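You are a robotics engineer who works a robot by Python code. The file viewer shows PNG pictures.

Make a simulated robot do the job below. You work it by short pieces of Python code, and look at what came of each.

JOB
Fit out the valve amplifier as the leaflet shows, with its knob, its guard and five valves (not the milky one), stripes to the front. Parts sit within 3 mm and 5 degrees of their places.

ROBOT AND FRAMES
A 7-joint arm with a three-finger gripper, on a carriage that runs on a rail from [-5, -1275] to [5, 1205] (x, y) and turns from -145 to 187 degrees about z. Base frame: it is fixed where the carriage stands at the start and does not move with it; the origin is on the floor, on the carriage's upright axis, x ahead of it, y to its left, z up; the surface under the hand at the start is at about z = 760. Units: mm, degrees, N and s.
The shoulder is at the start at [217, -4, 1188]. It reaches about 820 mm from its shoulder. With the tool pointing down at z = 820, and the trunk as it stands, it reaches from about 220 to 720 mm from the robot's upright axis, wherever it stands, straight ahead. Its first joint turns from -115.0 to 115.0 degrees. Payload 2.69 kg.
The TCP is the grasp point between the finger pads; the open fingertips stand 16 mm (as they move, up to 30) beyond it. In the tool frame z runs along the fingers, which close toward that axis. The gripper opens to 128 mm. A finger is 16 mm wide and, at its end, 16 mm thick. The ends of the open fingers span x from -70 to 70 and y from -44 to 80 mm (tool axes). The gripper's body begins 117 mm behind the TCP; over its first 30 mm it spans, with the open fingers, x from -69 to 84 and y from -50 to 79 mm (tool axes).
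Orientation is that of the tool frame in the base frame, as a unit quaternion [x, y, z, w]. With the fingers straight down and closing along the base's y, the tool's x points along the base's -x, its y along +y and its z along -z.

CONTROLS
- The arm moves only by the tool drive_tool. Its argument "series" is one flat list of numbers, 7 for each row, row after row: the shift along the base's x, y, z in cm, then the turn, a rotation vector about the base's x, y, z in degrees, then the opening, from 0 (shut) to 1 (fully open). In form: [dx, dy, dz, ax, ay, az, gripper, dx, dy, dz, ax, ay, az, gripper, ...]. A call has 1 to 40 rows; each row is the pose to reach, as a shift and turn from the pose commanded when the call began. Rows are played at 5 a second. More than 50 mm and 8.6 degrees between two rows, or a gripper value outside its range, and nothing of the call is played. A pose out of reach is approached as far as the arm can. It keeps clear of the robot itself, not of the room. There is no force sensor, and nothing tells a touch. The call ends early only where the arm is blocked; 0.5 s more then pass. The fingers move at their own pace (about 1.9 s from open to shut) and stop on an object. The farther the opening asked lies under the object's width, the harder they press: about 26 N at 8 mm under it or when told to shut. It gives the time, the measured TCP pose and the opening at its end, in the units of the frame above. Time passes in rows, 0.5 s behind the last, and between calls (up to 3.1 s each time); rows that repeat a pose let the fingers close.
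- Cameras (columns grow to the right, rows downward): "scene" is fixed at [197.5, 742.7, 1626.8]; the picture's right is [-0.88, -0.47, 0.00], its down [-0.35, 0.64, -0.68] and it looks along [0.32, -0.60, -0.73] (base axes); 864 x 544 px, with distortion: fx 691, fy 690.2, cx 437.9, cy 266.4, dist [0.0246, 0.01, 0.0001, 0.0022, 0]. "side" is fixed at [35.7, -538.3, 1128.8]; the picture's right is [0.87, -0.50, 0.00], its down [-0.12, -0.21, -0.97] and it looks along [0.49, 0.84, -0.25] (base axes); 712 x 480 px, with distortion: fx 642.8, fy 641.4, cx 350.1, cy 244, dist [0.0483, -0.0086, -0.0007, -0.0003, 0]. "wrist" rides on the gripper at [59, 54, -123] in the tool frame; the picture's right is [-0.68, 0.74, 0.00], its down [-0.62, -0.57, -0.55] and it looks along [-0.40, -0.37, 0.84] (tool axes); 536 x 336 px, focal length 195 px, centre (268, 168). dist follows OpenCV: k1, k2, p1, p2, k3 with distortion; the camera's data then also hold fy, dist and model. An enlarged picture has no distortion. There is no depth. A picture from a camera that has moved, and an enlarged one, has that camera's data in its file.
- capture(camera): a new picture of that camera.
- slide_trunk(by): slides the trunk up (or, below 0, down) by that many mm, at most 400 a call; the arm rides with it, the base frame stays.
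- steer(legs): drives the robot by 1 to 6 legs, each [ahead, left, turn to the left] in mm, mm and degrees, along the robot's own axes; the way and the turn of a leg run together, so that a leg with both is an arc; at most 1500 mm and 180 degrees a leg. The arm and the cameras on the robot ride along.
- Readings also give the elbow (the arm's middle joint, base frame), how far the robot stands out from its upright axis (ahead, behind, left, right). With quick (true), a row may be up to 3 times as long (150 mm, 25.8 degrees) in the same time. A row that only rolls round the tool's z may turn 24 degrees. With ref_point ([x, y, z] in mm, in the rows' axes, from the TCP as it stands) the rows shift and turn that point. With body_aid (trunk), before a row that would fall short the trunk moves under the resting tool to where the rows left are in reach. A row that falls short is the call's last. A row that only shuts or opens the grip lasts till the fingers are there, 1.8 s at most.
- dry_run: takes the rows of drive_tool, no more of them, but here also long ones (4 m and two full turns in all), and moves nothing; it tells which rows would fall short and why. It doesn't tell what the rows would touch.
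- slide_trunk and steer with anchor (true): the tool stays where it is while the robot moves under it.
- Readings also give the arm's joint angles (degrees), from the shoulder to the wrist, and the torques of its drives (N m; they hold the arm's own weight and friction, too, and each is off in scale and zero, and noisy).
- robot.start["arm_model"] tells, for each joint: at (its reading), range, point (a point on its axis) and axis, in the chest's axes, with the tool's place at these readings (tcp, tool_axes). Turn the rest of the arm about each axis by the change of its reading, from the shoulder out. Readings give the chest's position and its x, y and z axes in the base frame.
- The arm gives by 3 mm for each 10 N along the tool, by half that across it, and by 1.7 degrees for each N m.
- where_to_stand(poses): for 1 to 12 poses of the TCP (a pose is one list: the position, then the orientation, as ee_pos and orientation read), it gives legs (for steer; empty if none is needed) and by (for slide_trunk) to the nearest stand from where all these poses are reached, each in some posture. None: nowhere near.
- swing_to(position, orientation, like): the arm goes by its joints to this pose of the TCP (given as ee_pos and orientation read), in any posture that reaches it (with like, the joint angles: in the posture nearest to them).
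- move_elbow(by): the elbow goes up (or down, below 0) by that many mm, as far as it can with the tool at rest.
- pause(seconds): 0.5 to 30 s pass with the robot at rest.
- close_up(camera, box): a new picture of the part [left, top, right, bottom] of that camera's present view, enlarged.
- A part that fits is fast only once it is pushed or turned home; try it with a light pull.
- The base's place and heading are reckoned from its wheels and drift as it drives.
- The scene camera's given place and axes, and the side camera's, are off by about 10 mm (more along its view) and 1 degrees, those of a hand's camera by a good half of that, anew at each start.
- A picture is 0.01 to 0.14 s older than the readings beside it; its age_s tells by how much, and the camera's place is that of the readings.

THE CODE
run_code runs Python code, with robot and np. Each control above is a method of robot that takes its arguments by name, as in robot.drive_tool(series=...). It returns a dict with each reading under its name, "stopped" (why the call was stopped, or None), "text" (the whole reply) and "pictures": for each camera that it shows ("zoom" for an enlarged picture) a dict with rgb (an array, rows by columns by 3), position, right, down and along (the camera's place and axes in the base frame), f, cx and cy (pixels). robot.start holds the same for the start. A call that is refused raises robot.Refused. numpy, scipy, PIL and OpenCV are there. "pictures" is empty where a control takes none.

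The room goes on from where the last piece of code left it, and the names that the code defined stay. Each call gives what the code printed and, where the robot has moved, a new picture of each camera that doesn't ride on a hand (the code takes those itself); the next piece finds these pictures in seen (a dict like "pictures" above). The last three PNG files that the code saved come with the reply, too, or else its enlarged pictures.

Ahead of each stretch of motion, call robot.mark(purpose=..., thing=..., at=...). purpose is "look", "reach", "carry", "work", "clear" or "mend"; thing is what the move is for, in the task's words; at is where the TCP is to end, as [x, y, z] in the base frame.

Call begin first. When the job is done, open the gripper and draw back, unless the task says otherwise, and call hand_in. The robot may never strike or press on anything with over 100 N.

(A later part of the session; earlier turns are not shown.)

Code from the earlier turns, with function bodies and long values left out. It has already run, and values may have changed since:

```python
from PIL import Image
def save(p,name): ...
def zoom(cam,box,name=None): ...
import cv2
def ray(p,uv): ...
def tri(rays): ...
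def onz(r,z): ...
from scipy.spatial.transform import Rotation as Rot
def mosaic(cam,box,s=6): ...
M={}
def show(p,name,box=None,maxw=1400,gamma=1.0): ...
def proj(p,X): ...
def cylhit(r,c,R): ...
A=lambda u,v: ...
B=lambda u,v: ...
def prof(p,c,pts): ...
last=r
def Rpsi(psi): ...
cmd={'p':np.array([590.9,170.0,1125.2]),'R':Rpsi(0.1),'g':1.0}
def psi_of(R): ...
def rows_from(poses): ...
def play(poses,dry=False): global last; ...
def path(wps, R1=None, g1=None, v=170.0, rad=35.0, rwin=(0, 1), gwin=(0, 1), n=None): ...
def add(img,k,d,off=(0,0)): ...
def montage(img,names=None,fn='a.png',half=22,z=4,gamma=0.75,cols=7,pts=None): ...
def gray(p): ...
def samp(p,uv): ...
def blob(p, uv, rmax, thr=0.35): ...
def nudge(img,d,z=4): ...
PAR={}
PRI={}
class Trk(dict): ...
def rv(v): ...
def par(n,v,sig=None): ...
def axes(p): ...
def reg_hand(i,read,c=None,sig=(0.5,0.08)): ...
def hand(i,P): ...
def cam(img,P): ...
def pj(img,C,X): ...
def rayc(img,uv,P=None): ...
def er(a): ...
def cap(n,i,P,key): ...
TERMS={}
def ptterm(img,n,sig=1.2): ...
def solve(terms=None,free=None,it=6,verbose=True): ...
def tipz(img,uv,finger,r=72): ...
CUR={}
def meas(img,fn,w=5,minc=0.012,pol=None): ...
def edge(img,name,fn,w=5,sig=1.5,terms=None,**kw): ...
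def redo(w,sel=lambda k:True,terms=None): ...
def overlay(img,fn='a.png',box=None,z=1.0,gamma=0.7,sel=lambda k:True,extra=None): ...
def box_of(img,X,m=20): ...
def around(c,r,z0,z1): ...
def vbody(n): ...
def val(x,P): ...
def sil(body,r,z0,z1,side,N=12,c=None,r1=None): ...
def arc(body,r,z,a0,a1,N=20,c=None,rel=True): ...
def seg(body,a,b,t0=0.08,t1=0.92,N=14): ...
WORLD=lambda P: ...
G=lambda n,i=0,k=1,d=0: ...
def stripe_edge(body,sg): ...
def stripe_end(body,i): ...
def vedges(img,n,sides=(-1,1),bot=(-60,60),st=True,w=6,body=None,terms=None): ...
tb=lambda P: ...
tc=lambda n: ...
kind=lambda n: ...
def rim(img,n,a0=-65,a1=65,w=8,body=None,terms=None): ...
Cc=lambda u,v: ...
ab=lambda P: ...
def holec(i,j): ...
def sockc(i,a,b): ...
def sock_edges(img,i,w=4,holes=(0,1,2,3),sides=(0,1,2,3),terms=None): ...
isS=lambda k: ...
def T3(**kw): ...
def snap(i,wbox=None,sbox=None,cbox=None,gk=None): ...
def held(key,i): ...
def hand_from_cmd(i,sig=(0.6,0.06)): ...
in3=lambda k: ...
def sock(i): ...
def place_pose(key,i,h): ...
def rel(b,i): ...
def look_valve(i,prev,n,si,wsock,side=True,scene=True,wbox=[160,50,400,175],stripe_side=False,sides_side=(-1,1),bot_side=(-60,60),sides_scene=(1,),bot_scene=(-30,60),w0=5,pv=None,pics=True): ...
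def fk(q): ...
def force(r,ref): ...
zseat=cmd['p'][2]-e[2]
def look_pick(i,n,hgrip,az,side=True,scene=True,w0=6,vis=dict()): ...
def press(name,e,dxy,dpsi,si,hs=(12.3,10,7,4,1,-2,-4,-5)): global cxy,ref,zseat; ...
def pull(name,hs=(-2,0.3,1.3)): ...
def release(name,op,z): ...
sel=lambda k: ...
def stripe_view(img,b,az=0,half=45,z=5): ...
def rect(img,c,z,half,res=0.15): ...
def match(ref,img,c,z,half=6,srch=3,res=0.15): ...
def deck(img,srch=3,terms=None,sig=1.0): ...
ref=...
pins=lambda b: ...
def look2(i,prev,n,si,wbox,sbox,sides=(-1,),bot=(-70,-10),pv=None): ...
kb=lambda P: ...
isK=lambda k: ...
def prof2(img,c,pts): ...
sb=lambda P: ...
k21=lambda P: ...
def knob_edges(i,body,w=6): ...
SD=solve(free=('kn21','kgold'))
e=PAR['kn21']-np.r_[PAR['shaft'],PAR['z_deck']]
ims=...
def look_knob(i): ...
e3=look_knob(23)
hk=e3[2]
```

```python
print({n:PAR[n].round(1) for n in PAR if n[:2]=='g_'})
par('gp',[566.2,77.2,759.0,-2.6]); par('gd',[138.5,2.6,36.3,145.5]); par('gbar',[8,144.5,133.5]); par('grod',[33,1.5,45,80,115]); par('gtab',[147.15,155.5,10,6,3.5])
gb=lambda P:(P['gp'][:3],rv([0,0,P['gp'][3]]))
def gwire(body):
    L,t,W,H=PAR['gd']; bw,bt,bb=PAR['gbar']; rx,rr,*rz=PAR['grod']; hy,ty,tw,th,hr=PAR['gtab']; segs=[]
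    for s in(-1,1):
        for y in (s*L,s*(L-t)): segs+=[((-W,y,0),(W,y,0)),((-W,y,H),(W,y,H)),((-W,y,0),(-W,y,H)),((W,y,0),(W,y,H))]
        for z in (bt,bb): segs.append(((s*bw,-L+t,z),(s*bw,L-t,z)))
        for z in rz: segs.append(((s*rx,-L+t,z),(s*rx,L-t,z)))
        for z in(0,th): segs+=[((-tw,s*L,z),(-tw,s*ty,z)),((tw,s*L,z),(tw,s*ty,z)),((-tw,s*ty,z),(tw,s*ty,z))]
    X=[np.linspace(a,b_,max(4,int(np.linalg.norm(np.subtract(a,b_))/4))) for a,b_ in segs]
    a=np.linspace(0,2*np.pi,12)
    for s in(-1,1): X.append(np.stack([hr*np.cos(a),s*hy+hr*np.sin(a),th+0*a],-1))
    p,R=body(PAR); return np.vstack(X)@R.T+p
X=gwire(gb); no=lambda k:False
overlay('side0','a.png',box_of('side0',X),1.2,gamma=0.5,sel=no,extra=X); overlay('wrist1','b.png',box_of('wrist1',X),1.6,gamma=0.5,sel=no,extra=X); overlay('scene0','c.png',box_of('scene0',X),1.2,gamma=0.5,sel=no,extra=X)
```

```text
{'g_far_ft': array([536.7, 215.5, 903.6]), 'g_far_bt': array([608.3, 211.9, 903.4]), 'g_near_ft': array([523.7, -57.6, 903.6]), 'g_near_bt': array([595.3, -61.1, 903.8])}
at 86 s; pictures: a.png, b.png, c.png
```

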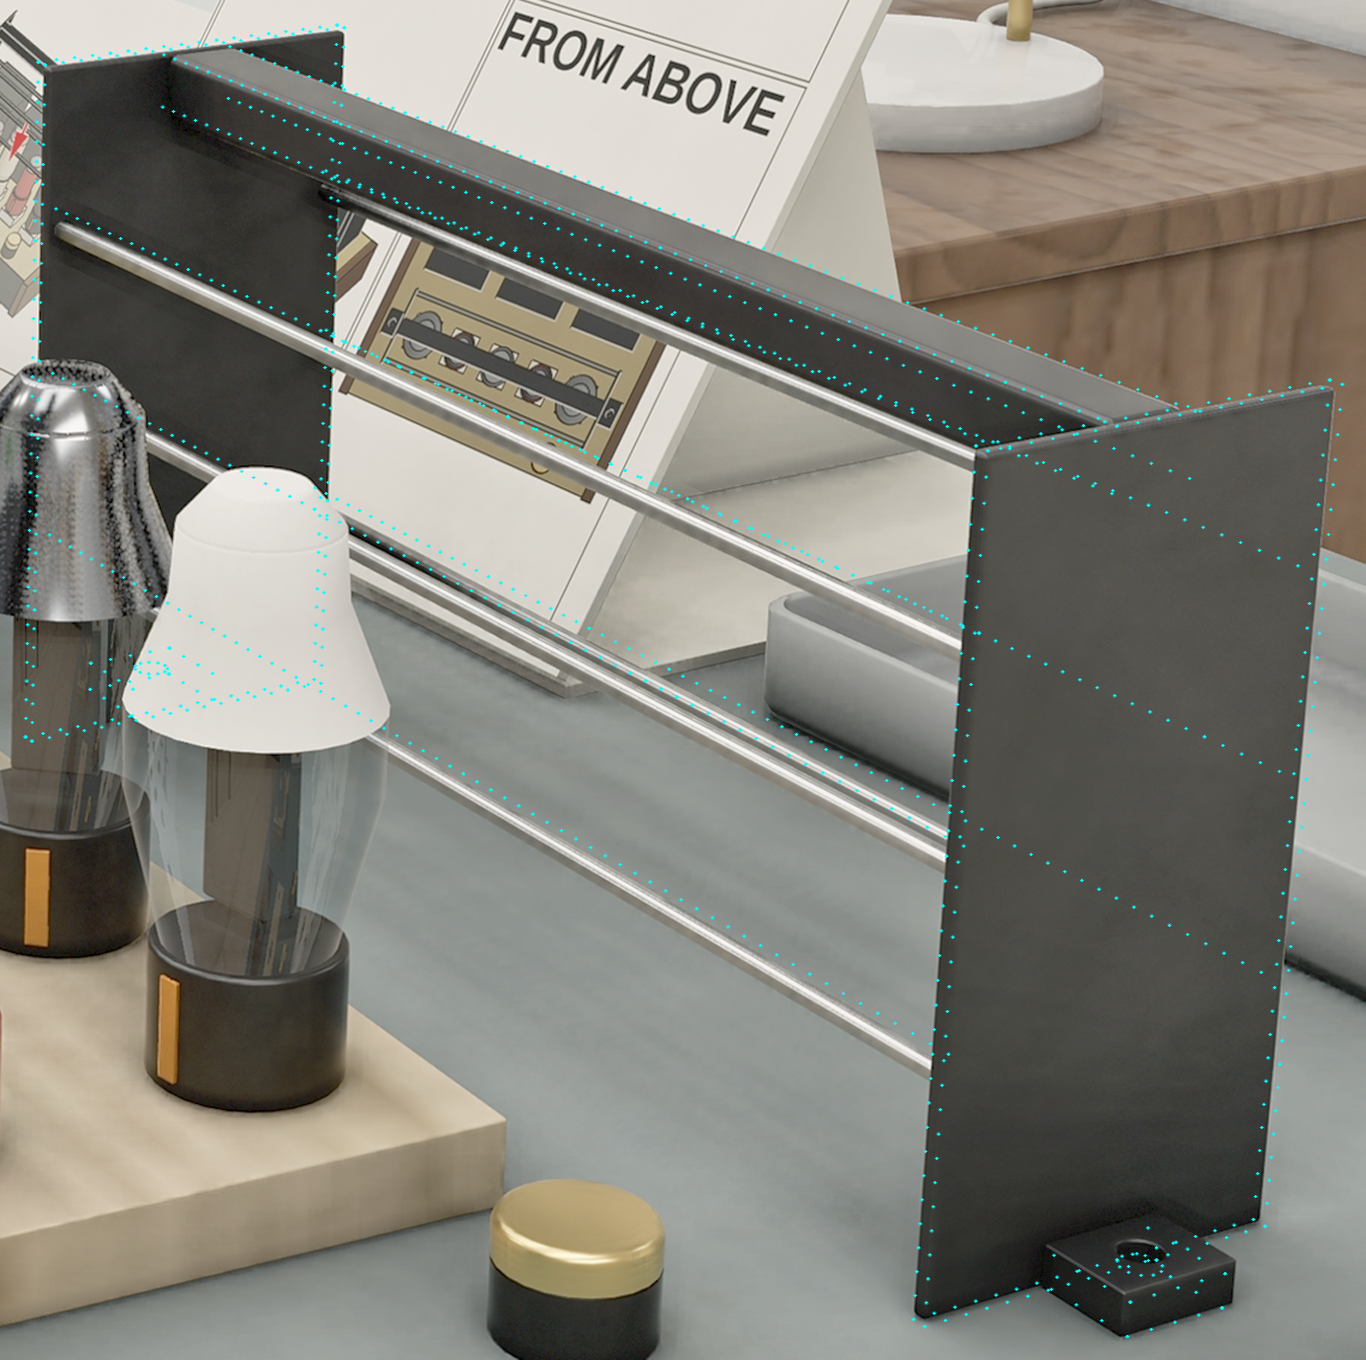

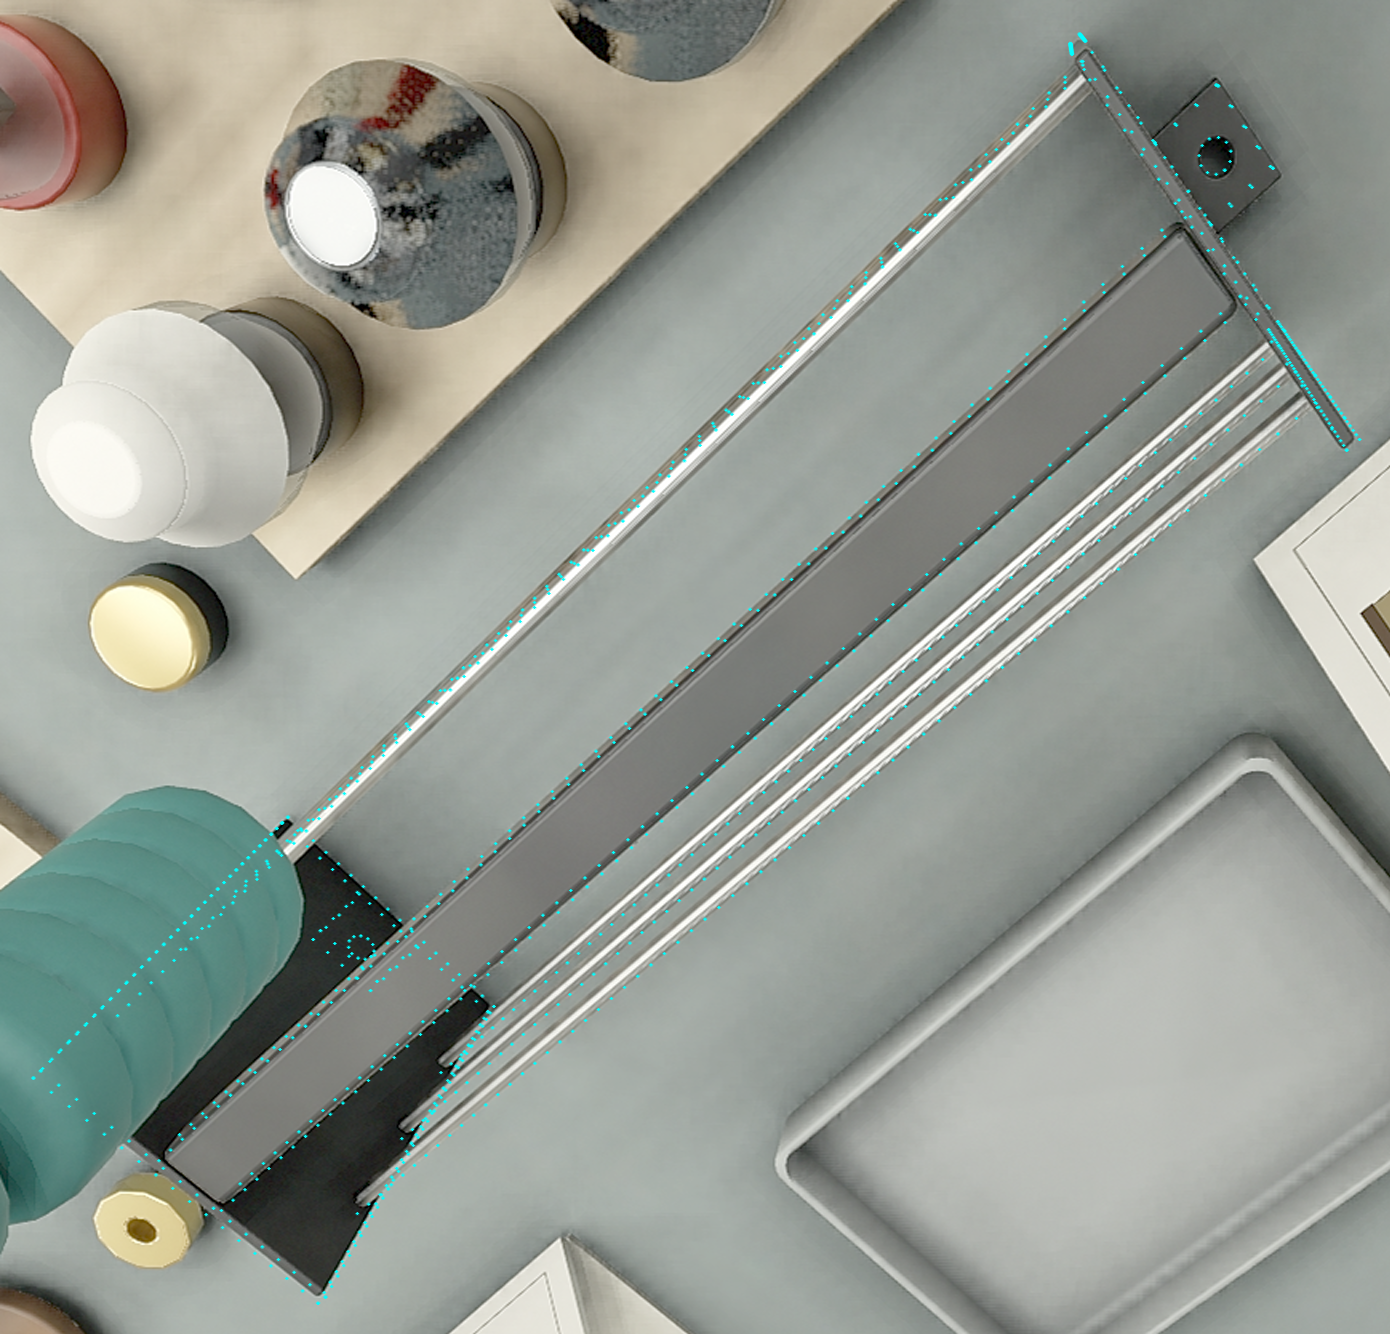

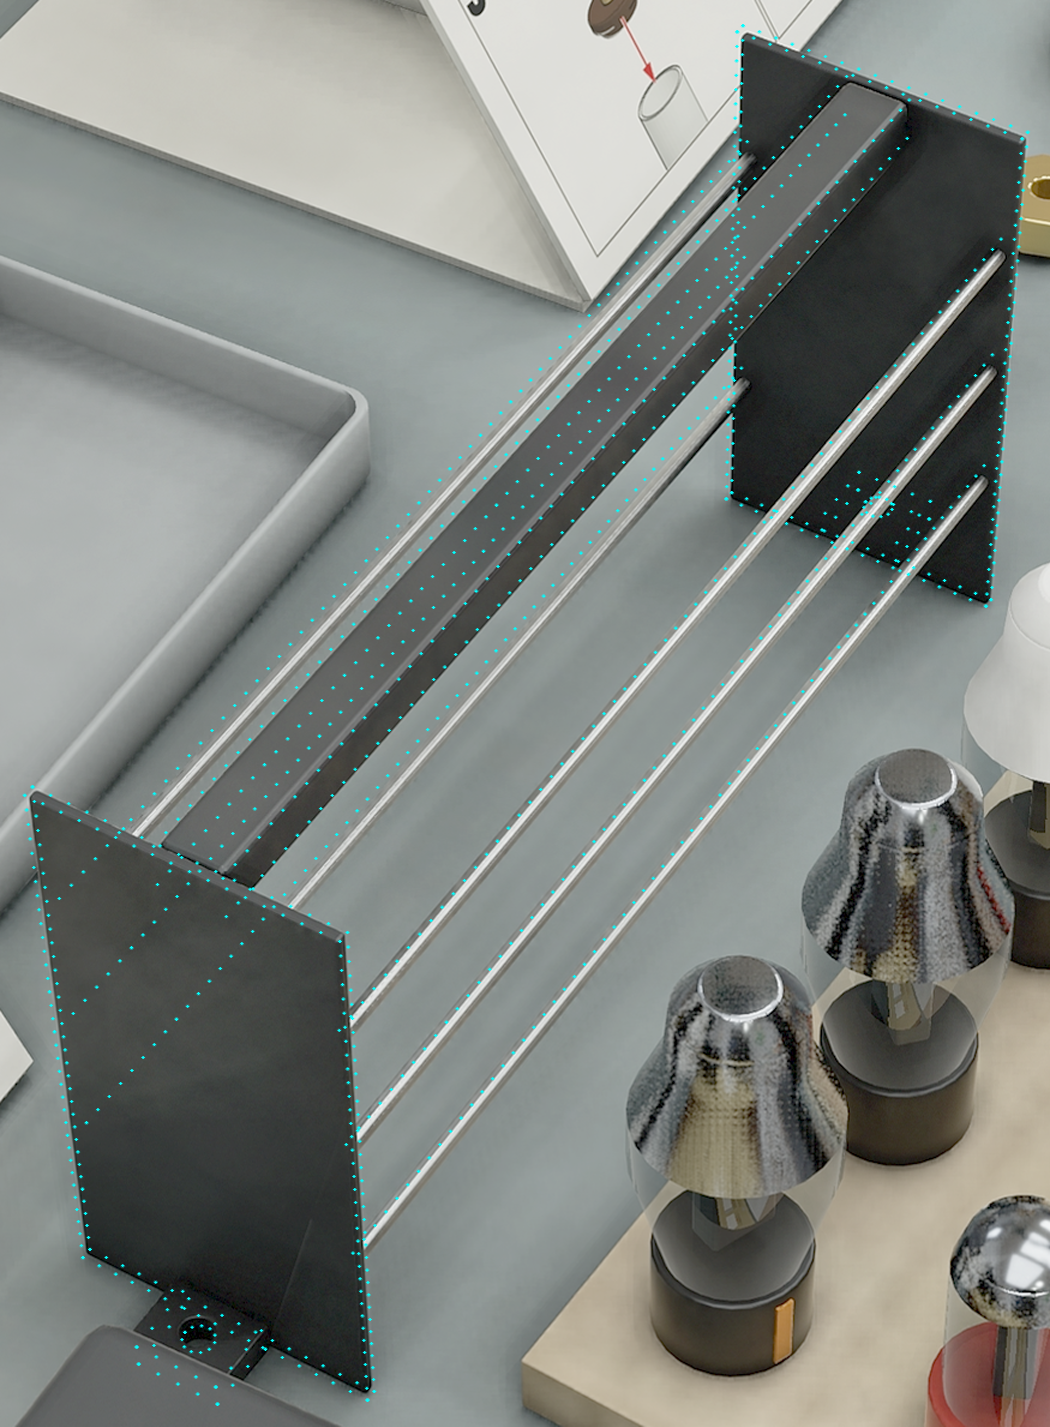

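```python
par('gd',[138.0,2.5,35.9,144.7]); par('gbar',[7.2,144.3,128.5]); par('grod',[32,1.6,42,76.5,111]); par('gtab',[147.15,156.5,10,8,3.4]); PAR['gp'][:]=[566.0,77.2,759.0,-2.7]
def gboxes(P):
    L,t,W,H=P['gd']; bw,bt,bb=P['gbar']; hy,ty,tw,th,hr=P['gtab']
    return {'pf':([-W,L-t,0],[W,L,H]),'pn':([-W,-L,0],[W,-L+t,H]),'bar':([-bw,-L+t,bb],[bw,L-t,bt]),'tf':([-tw,L,0],[tw,ty,th]),'tn':([-tw,-ty,0],[tw,-L,th])}
def hidden(Xl,ol,grow=0.6):
    D=ol-Xl; D/=np.linalg.norm(D,axis=1)[:,None]; hid=np.zeros(len(Xl),bool)
    for lo,hi in gboxes(PAR).values():
        t1=(np.array(lo)-grow-Xl)/D; t2=(np.array(hi)+grow-Xl)/D; tn=np.minimum(t1,t2).max(1); tf=np.maximum(t1,t2).min(1)
        hid|=(tn<tf)&(tf>4)&(tf-np.maximum(tn,0)>1.5)&(tn>1.0)
    return hid
def masked(fn,m):
    def f(P,o): X,T=fn(P,o); return X[m],T[m]
    return f
def guard_edges(img,body,w=6,parts=('pf','pn','bar','tf','tn','rod','hole'),keep=None):
    p,R=body(PAR); o=cam(img,PAR)[0]; ol=R.T@(o-p); cands={}
    for n,(lo,hi) in gboxes(PAR).items():
        if n not in parts: continue
        for a in range(3):
            u,v=[k for k in range(3) if k!=a]
            if hi[a]-lo[a]<7: continue
            for su in(0,1):
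                for sv in(0,1):
                    fu=ol[u]>hi[u] if su else ol[u]<lo[u]; fv=ol[v]>hi[v] if sv else ol[v]<lo[v]
                    if fu==fv: continue
                    def end(P,k,n=n,a=a,u=u,v=v,su=su,sv=sv):
                        B_=gboxes(P)[n]; x=[0,0,0]; x[a]=B_[k][a]; x[u]=B_[su][u]; x[v]=B_[sv][v]; return x
                    cands['G%s%d%d%d'%(n,a,su,sv)]=seg(body,(lambda P,e=end:e(P,0)),(lambda P,e=end:e(P,1)),0.1,0.9,int(np.clip((hi[a]-lo[a])/6,5,24)))
    if 'rod' in parts:
        for sx in(-1,1):
            for k in(2,3,4):
                for sd_ in(-1,1):
                    def f(P,o,sx=sx,k=k,sd_=sd_):
                        p,R=body(P); ol=R.T@(o-p); c=np.array([sx*P['grod'][0],0,P['grod'][k]]); d=ol-c; nn=np.array([-d[2],0,d[0]])/np.hypot(d[0],d[2])
                        X=c+sd_*P['grod'][1]*nn+np.linspace(-128,128,14)[:,None]*[0,1,0]; return X@R.T+p,np.tile(R[:,1],(14,1))
                    cands['Grod%d%d%d'%(sx,k,sd_)]=f
    if 'hole' in parts:
        for s_ in(-1,1): cands['Ghole%d'%s_]=arc(body,G('gtab',4),G('gtab',3),0,330,12,c=(lambda P,s_=s_:np.array([0,s_*P['gtab'][0],0])))
    for n,f in cands.items():
        X=f(PAR,o)[0]; m=~hidden((X-p)@R,ol); m&=((X-o)@cam(img,PAR)[1][2]>20)
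        if keep is not None: m&=keep(pj(img,cam(img,PAR),X))
        if m.sum()>=3: edge(img,n,masked(f,m),min(w,4) if n[:4]=='Grod' else w,sig=3 if n[:4]=='Grod' else 1.5,minc=0.008)
isG=lambda k:k[1][0]=='G'
for img in ('side0','scene0','wrist0','wrist1','wrist2'): guard_edges(img,gb)
gfree=('gp','gd','gbar','grod','gtab'); PRI['gp']=(PAR['gp'].copy(),np.array([5,5,0.3,2]))
for w in (4,3,2): SD=solve(free=gfree); redo(w,isG)
SD=solve(free=gfree)
for n in gfree: print(n,PAR[n].round(2),SD[n].round(2))
X=gwire(gb)
overlay('side0','a.png',box_of('side0',X),1.2,gamma=0.5,sel=isG); overlay('wrist2','b.png',[1000,300,2045,1300],1.3,gamma=0.5,sel=isG); overlay('scene0','c.png',box_of('scene0',X),1.2,gamma=0.5,sel=isG)
```

```text
gp [566.08  77.06 759.83  -2.77] [0.02 0.02 0.07 0.01]
gd [137.98   2.5   35.63 143.7 ] [0.03 0.05 0.04 0.11]
gbar [  6.72 143.87 128.48] [0.05 0.1  0.11]
grod [ 32.11   0.87  40.55  75.9  110.24] [0.05 0.04 0.15 0.13 0.14]
gtab [147.32 156.1   11.87   7.51   3.81] [0.11 0.07 0.08 0.12 0.08]
at 86 s; pictures: a.png, b.png, c.png
```

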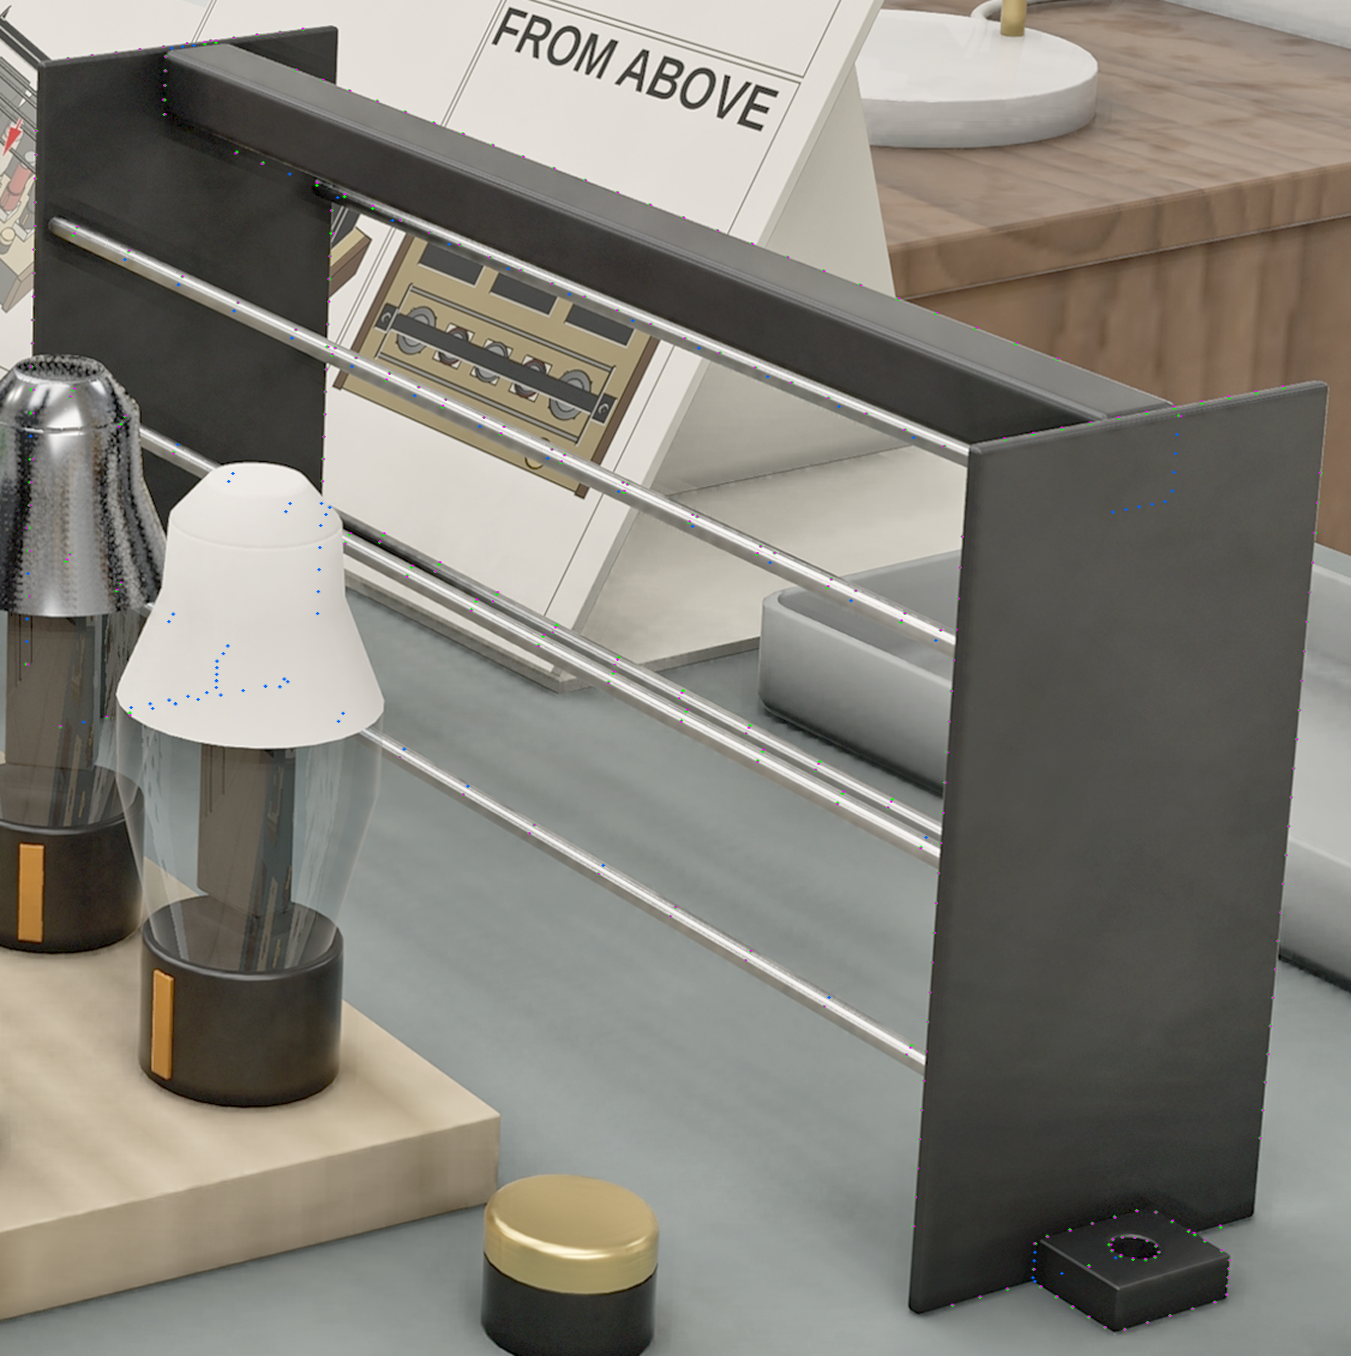

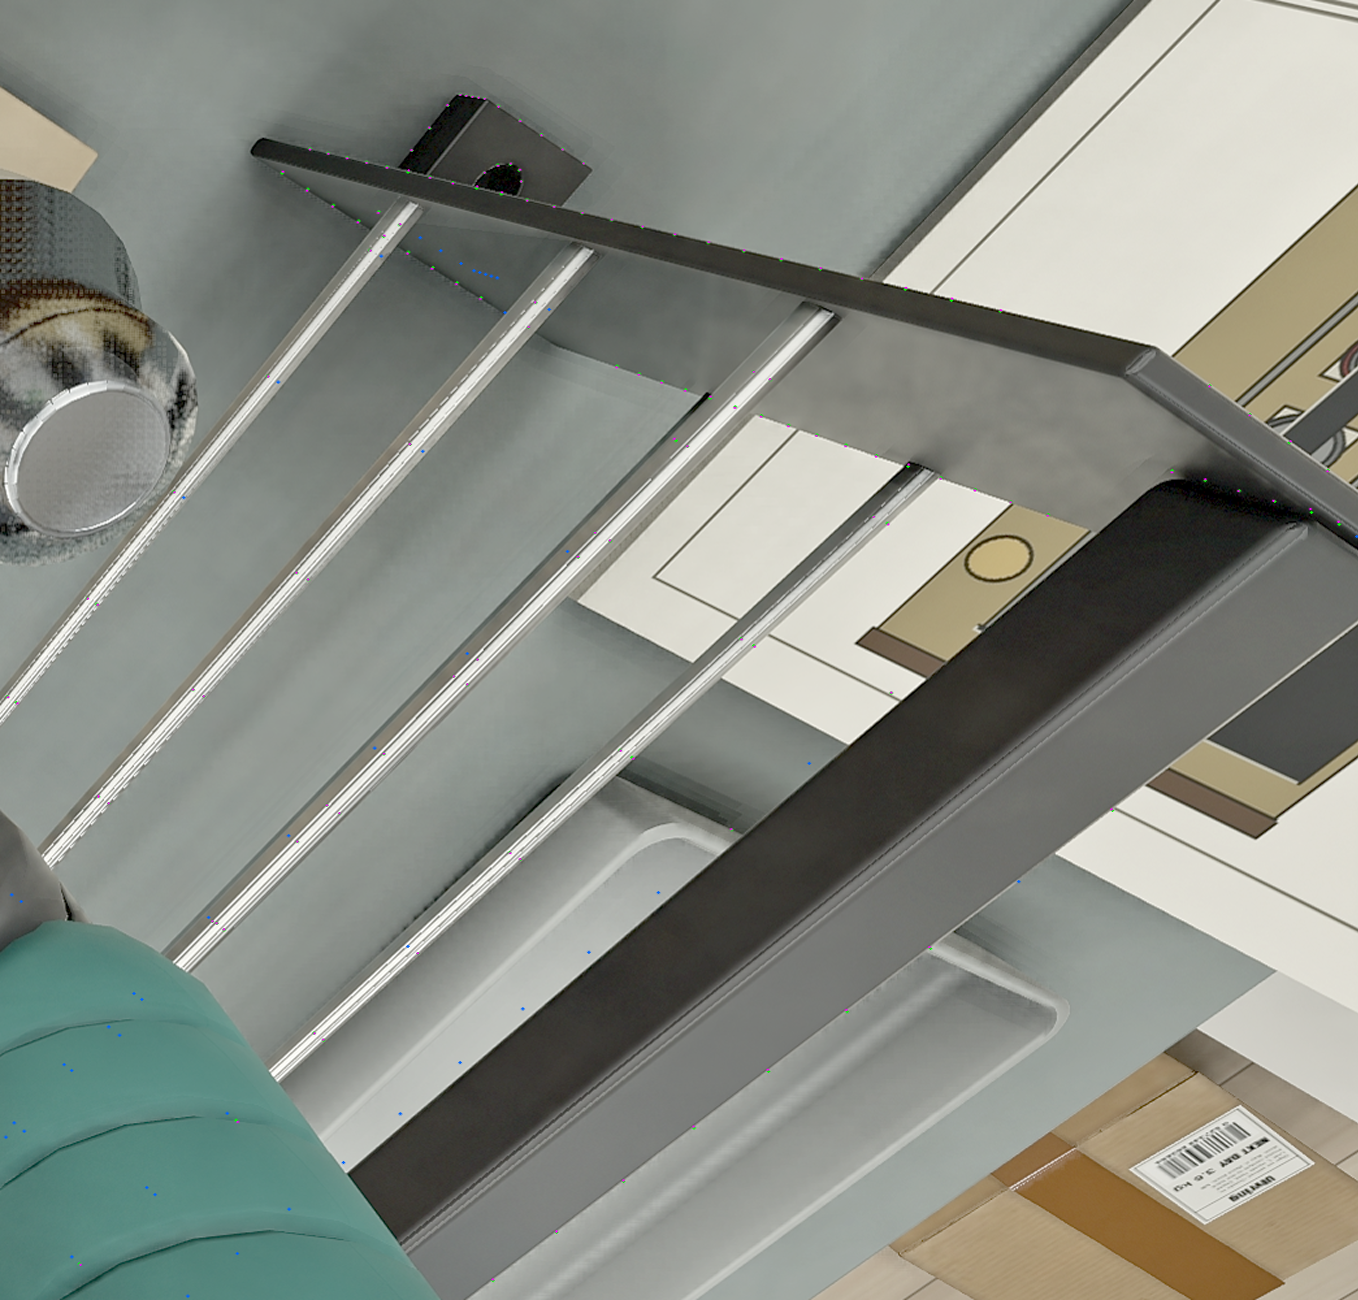

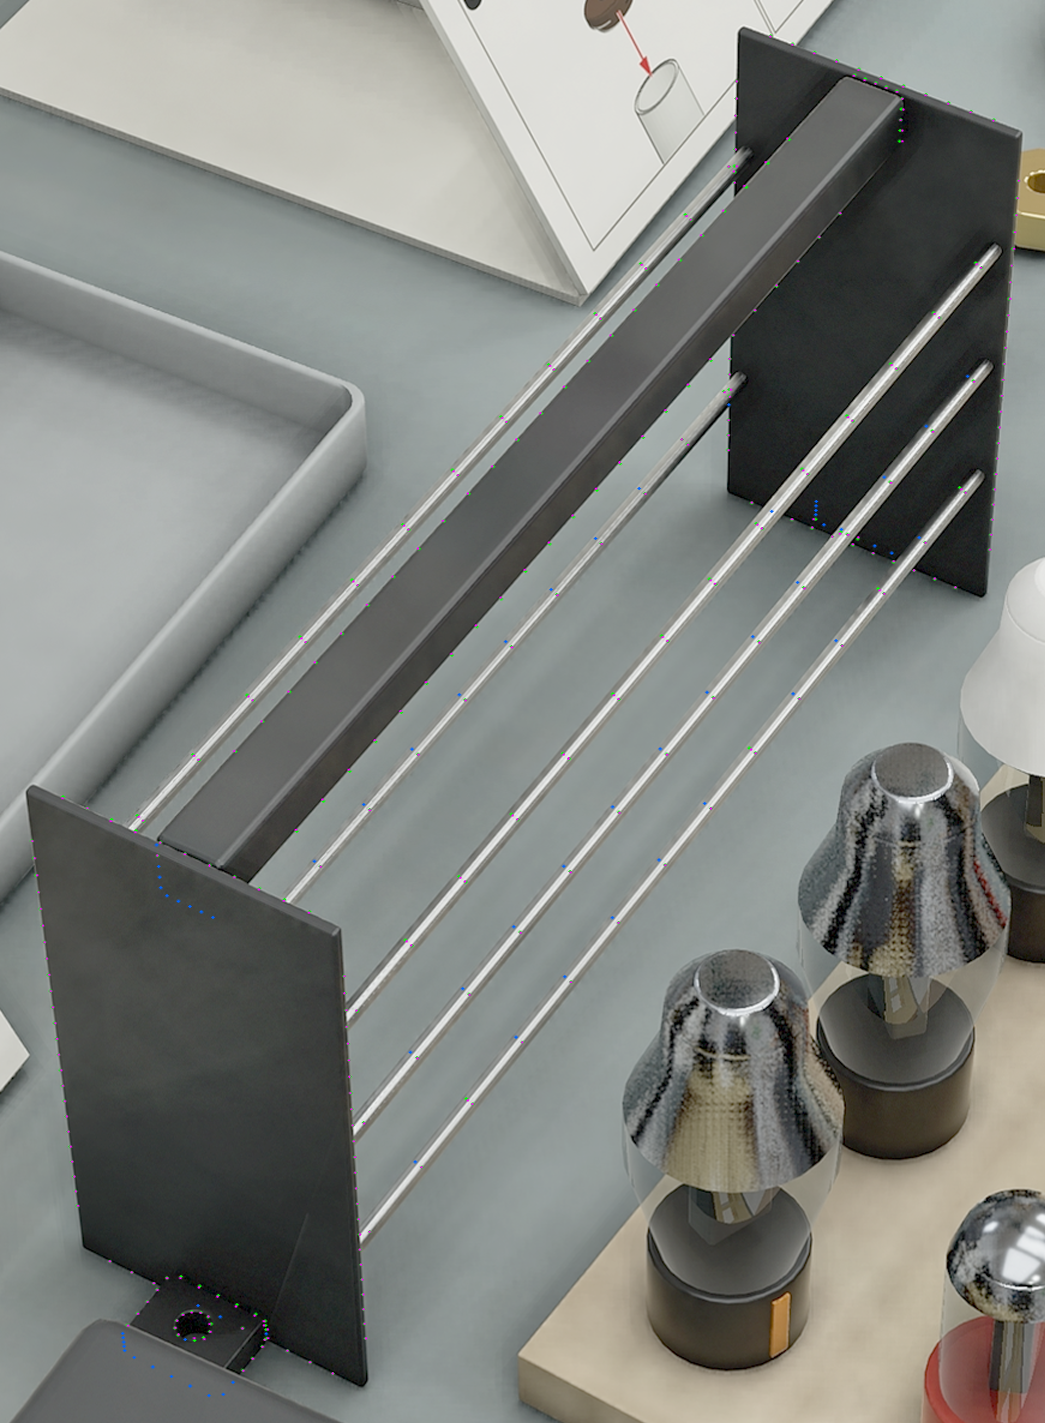

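```python
PAR['gbar'][:]=[6.8,143.8,130.0]
release('knob',44,968)
gp=PAR['gp']; psi_g=90+gp[3]
tcp=np.array([gp[0],gp[1],910.])+5*er(gp[3]); tgt=tcp-np.array([-0.8,-0.8,-0.8])
robot.mark(purpose='reach',thing='guard',at=[float(x) for x in tcp.round(1)])
ps=path([[tgt[0],tgt[1],978],tgt],Rpsi(psi_g),v=190,rad=32,rwin=(0.05,0.6))
ps+=[(tgt,ps[-1][1],44/128),(tgt,ps[-1][1],14/128)]
for p_,R_,g_ in ps: print(p_.round(0),end=' ')
d=robot.dry_run(series=rows_from(ps))['text']; print(len(ps),d)
if 'every row' in d:
    play(ps)
    snap(25,[100,20,460,260],[385,215,585,425]); hand_from_cmd(25)
    show(M['wrist25'],'a.png',maxw=1500); show(M['side25'],'b.png')
```

```text
t 88.1 stopped None ee [364.4, 338.1, 967.2] ee-cmd [-0.4 -1.6 -0.8] rot err [-0.08  0.08  0.22] psi 85.2 open 44.2
   q [-74.1, 81.6, 23.2, 135.4, -6.4, 24.9, -98.8] tau [0.3, -0.81, -9.49, -2.68, -0.04, 0.1, 0.1] chest [0.7, 221.3, 1200.8]
[368. 336. 968.] [375. 327. 969.] [387. 312. 969.] [402. 292. 970.] [421. 269. 971.] [441. 243. 972.] [463. 216. 973.] [485. 187. 974.] [508. 159. 975.] [530. 131. 976.] [550. 105. 977.] [567.  84. 970.] [572.  78. 947.] [572.  78. 928.] [572.  78. 915.] [572.  78. 911.] [572.  78. 911.] [572.  78. 911.] 18 every row is in reach
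t 92.4 stopped None ee [570.9, 76.9, 909.0] ee-cmd [-1.  -0.7 -1.8] rot err [-0.08  0.08  0.02] psi 87.2 open 26.2
   q [-28.4, 58.9, 54.0, 85.0, -12.6, 47.9, -130.1] tau [-0.04, 0.13, -16.55, -3.75, -0.01, -0.04, 0.04] chest [0.4, 222.1, 1201.6]
at 92 s; pictures: scene, side, a.png, b.png
```

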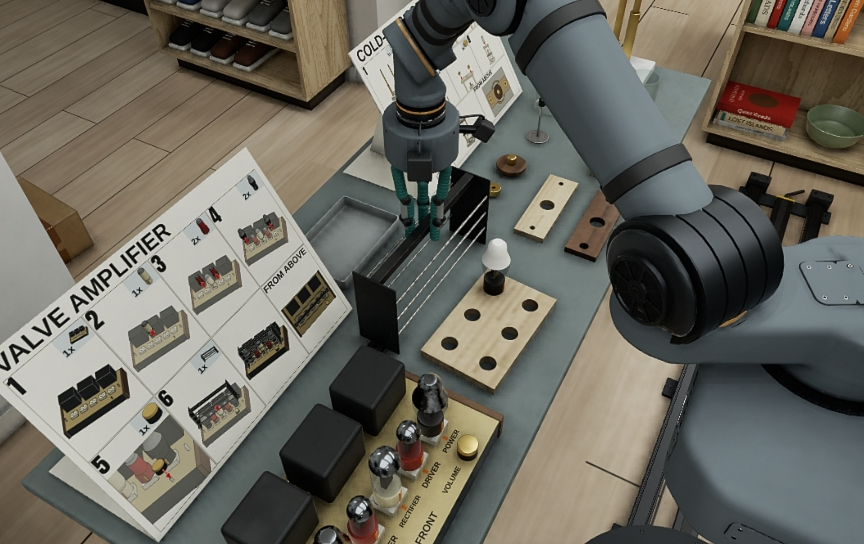

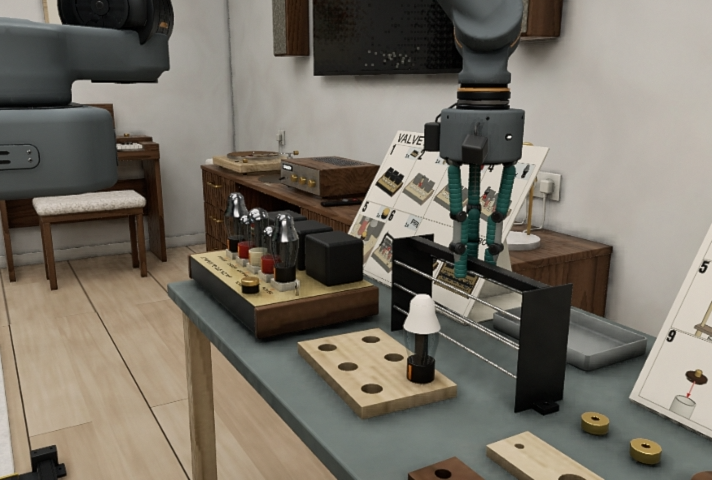

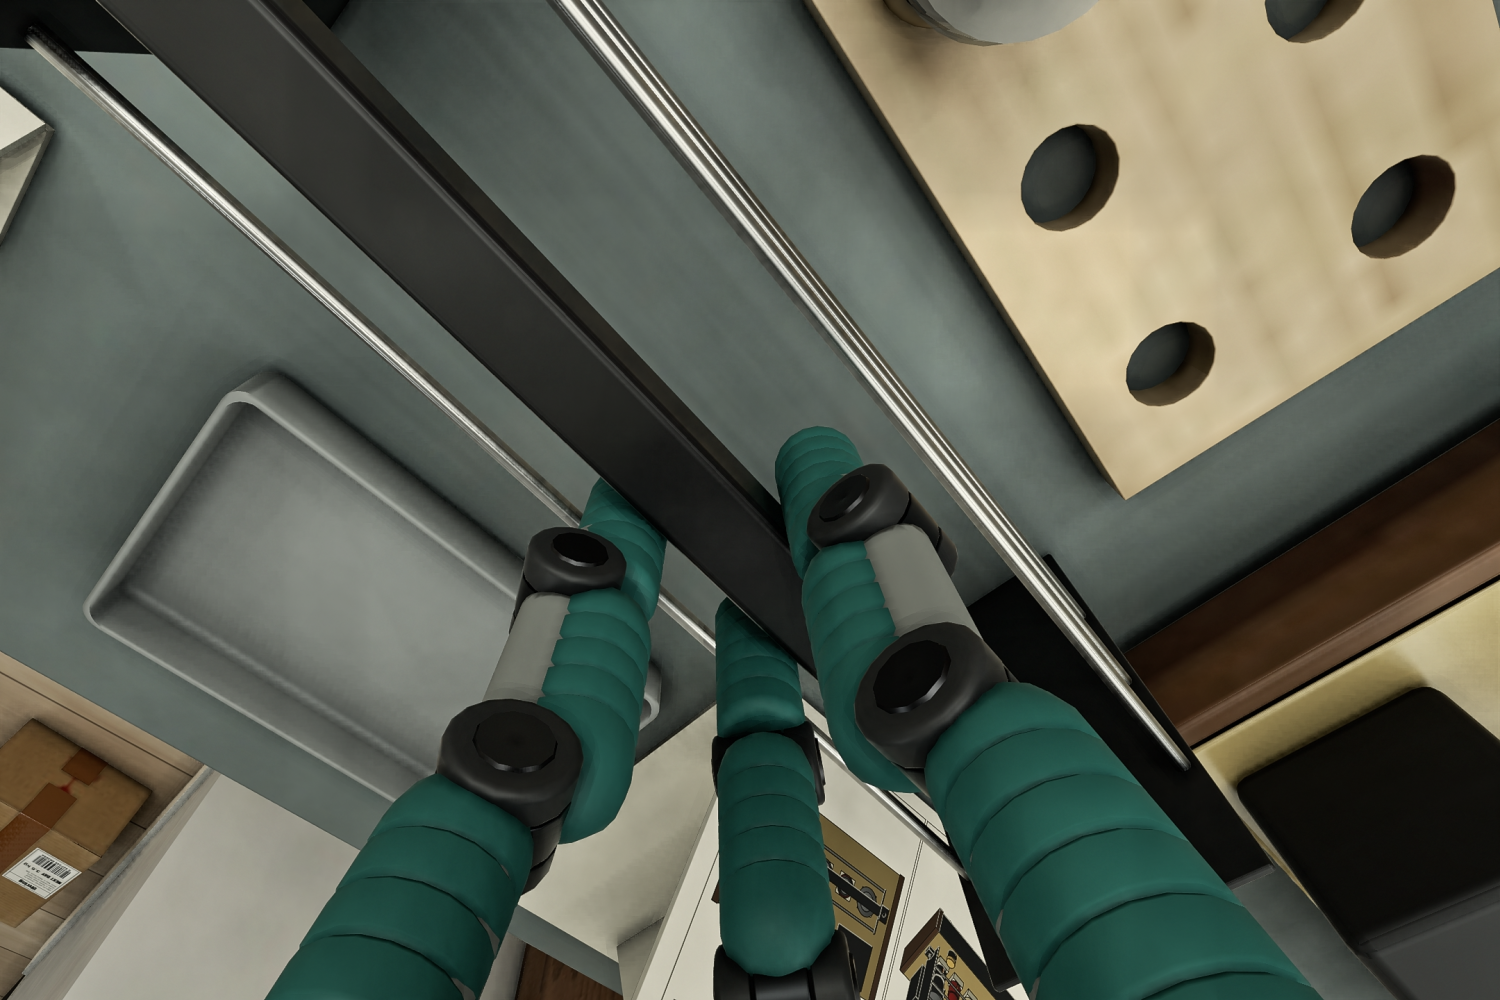

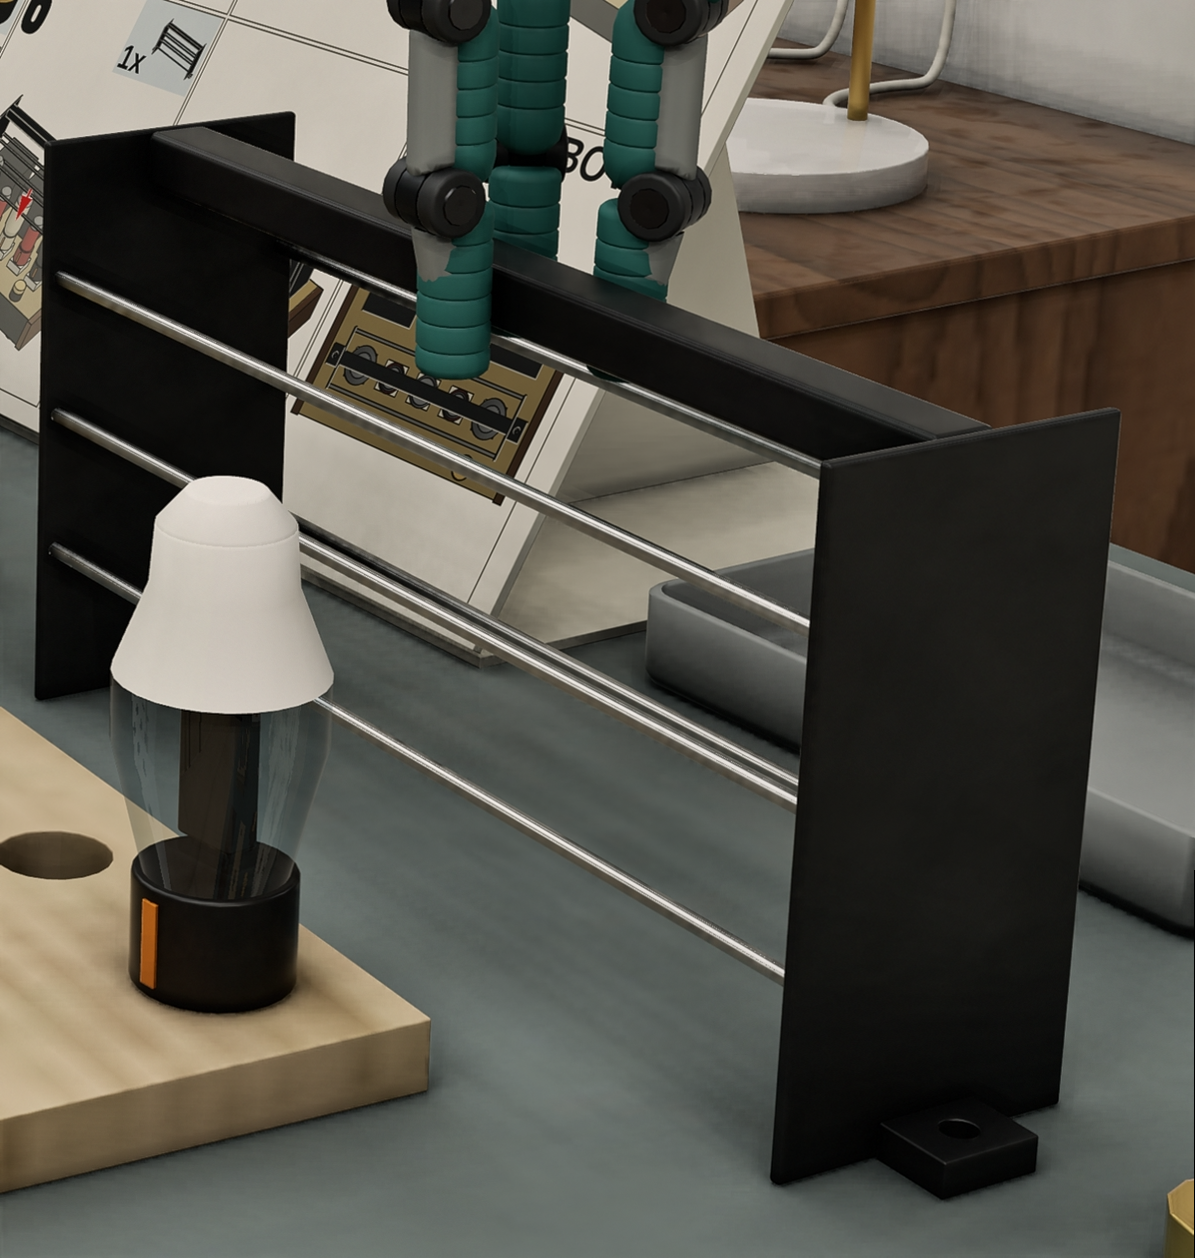

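```python
for k in [k for k in CUR if k[1][:4]=='Grod']: CUR.pop(k); TERMS.pop(k,None)
ph,Rh=hand(25,PAR); d0=Rh.T@(PAR['gp'][:3]-ph)
par('ih25',[*d0,0,0,-90],[2,2,2,1.5,1.5,1.5]); b=held('ih25',25)
NR=('pf','pn','bar','tf','tn','hole')
M['scene25']=mosaic('scene',[345,160,495,360]); M['scene25']['h']=25
for img in ('side25','wrist25','scene25'): guard_edges(img,b,8,parts=NR)
edge('wrist25','tray_b',seg(tb,tc('bl'),tc('br'),0.05,0.6),8,sig=2); edge('wrist25','tray_l',seg(tb,tc('bl'),tc('fl'),0.05,0.7),8,sig=2)
sel=lambda k:k[0][-2:]=='25'
for w in (6,4,2.5): SD=solve(free=('ih25','h25')); redo(w,sel)
SD=solve(free=('ih25','h25'))
def grel(b):
    p,R=b(PAR); pa,Ra=ab(PAR); Rr=Ra.T@R
    print('guard at',p.round(2),'rotvec rel. amp',Rot.from_matrix(Rr).as_rotvec(degrees=True).round(2))
    E=[p+R@np.array([0,s*147.2,0])-np.r_[POST[s][:2],PAR['z_deck']] for s in(-1,1)]
    print('hole - post foot: near',E[0].round(2),'far',E[1].round(2)); return E
POST={-1:np.array([418.3,291.6,834.1]),1:np.array([419.2,585.9,834.3])}
print(PAR['ih25'].round(2),SD['ih25'].round(2),'hand-cmd',(hand(25,PAR)[0]-cmd['p']).round(2),PAR['h25'][3:].round(2)); grel(b)
overlay('side25','a.png',gamma=0.5); overlay('wrist25','b.png',z=0.7,gamma=0.5); overlay('scene25','c.png',gamma=0.5)
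```

```text
[  -0.47    4.87 -149.54   -0.06    0.01  -89.87] [0.08 0.09 0.16 0.05 0.05 0.02] hand-cmd [-0.8  -0.31 -1.37] [ 0.04 -0.   -0.12]
guard at [565.98  76.98 759.9 ] rotvec rel. amp [-0.05  0.02 -2.56]
hole - post foot: near [ 140.63 -361.65  -54.47] far [ 153.84 -361.89  -54.72]
at 92 s; pictures: a.png, b.png, c.png
```

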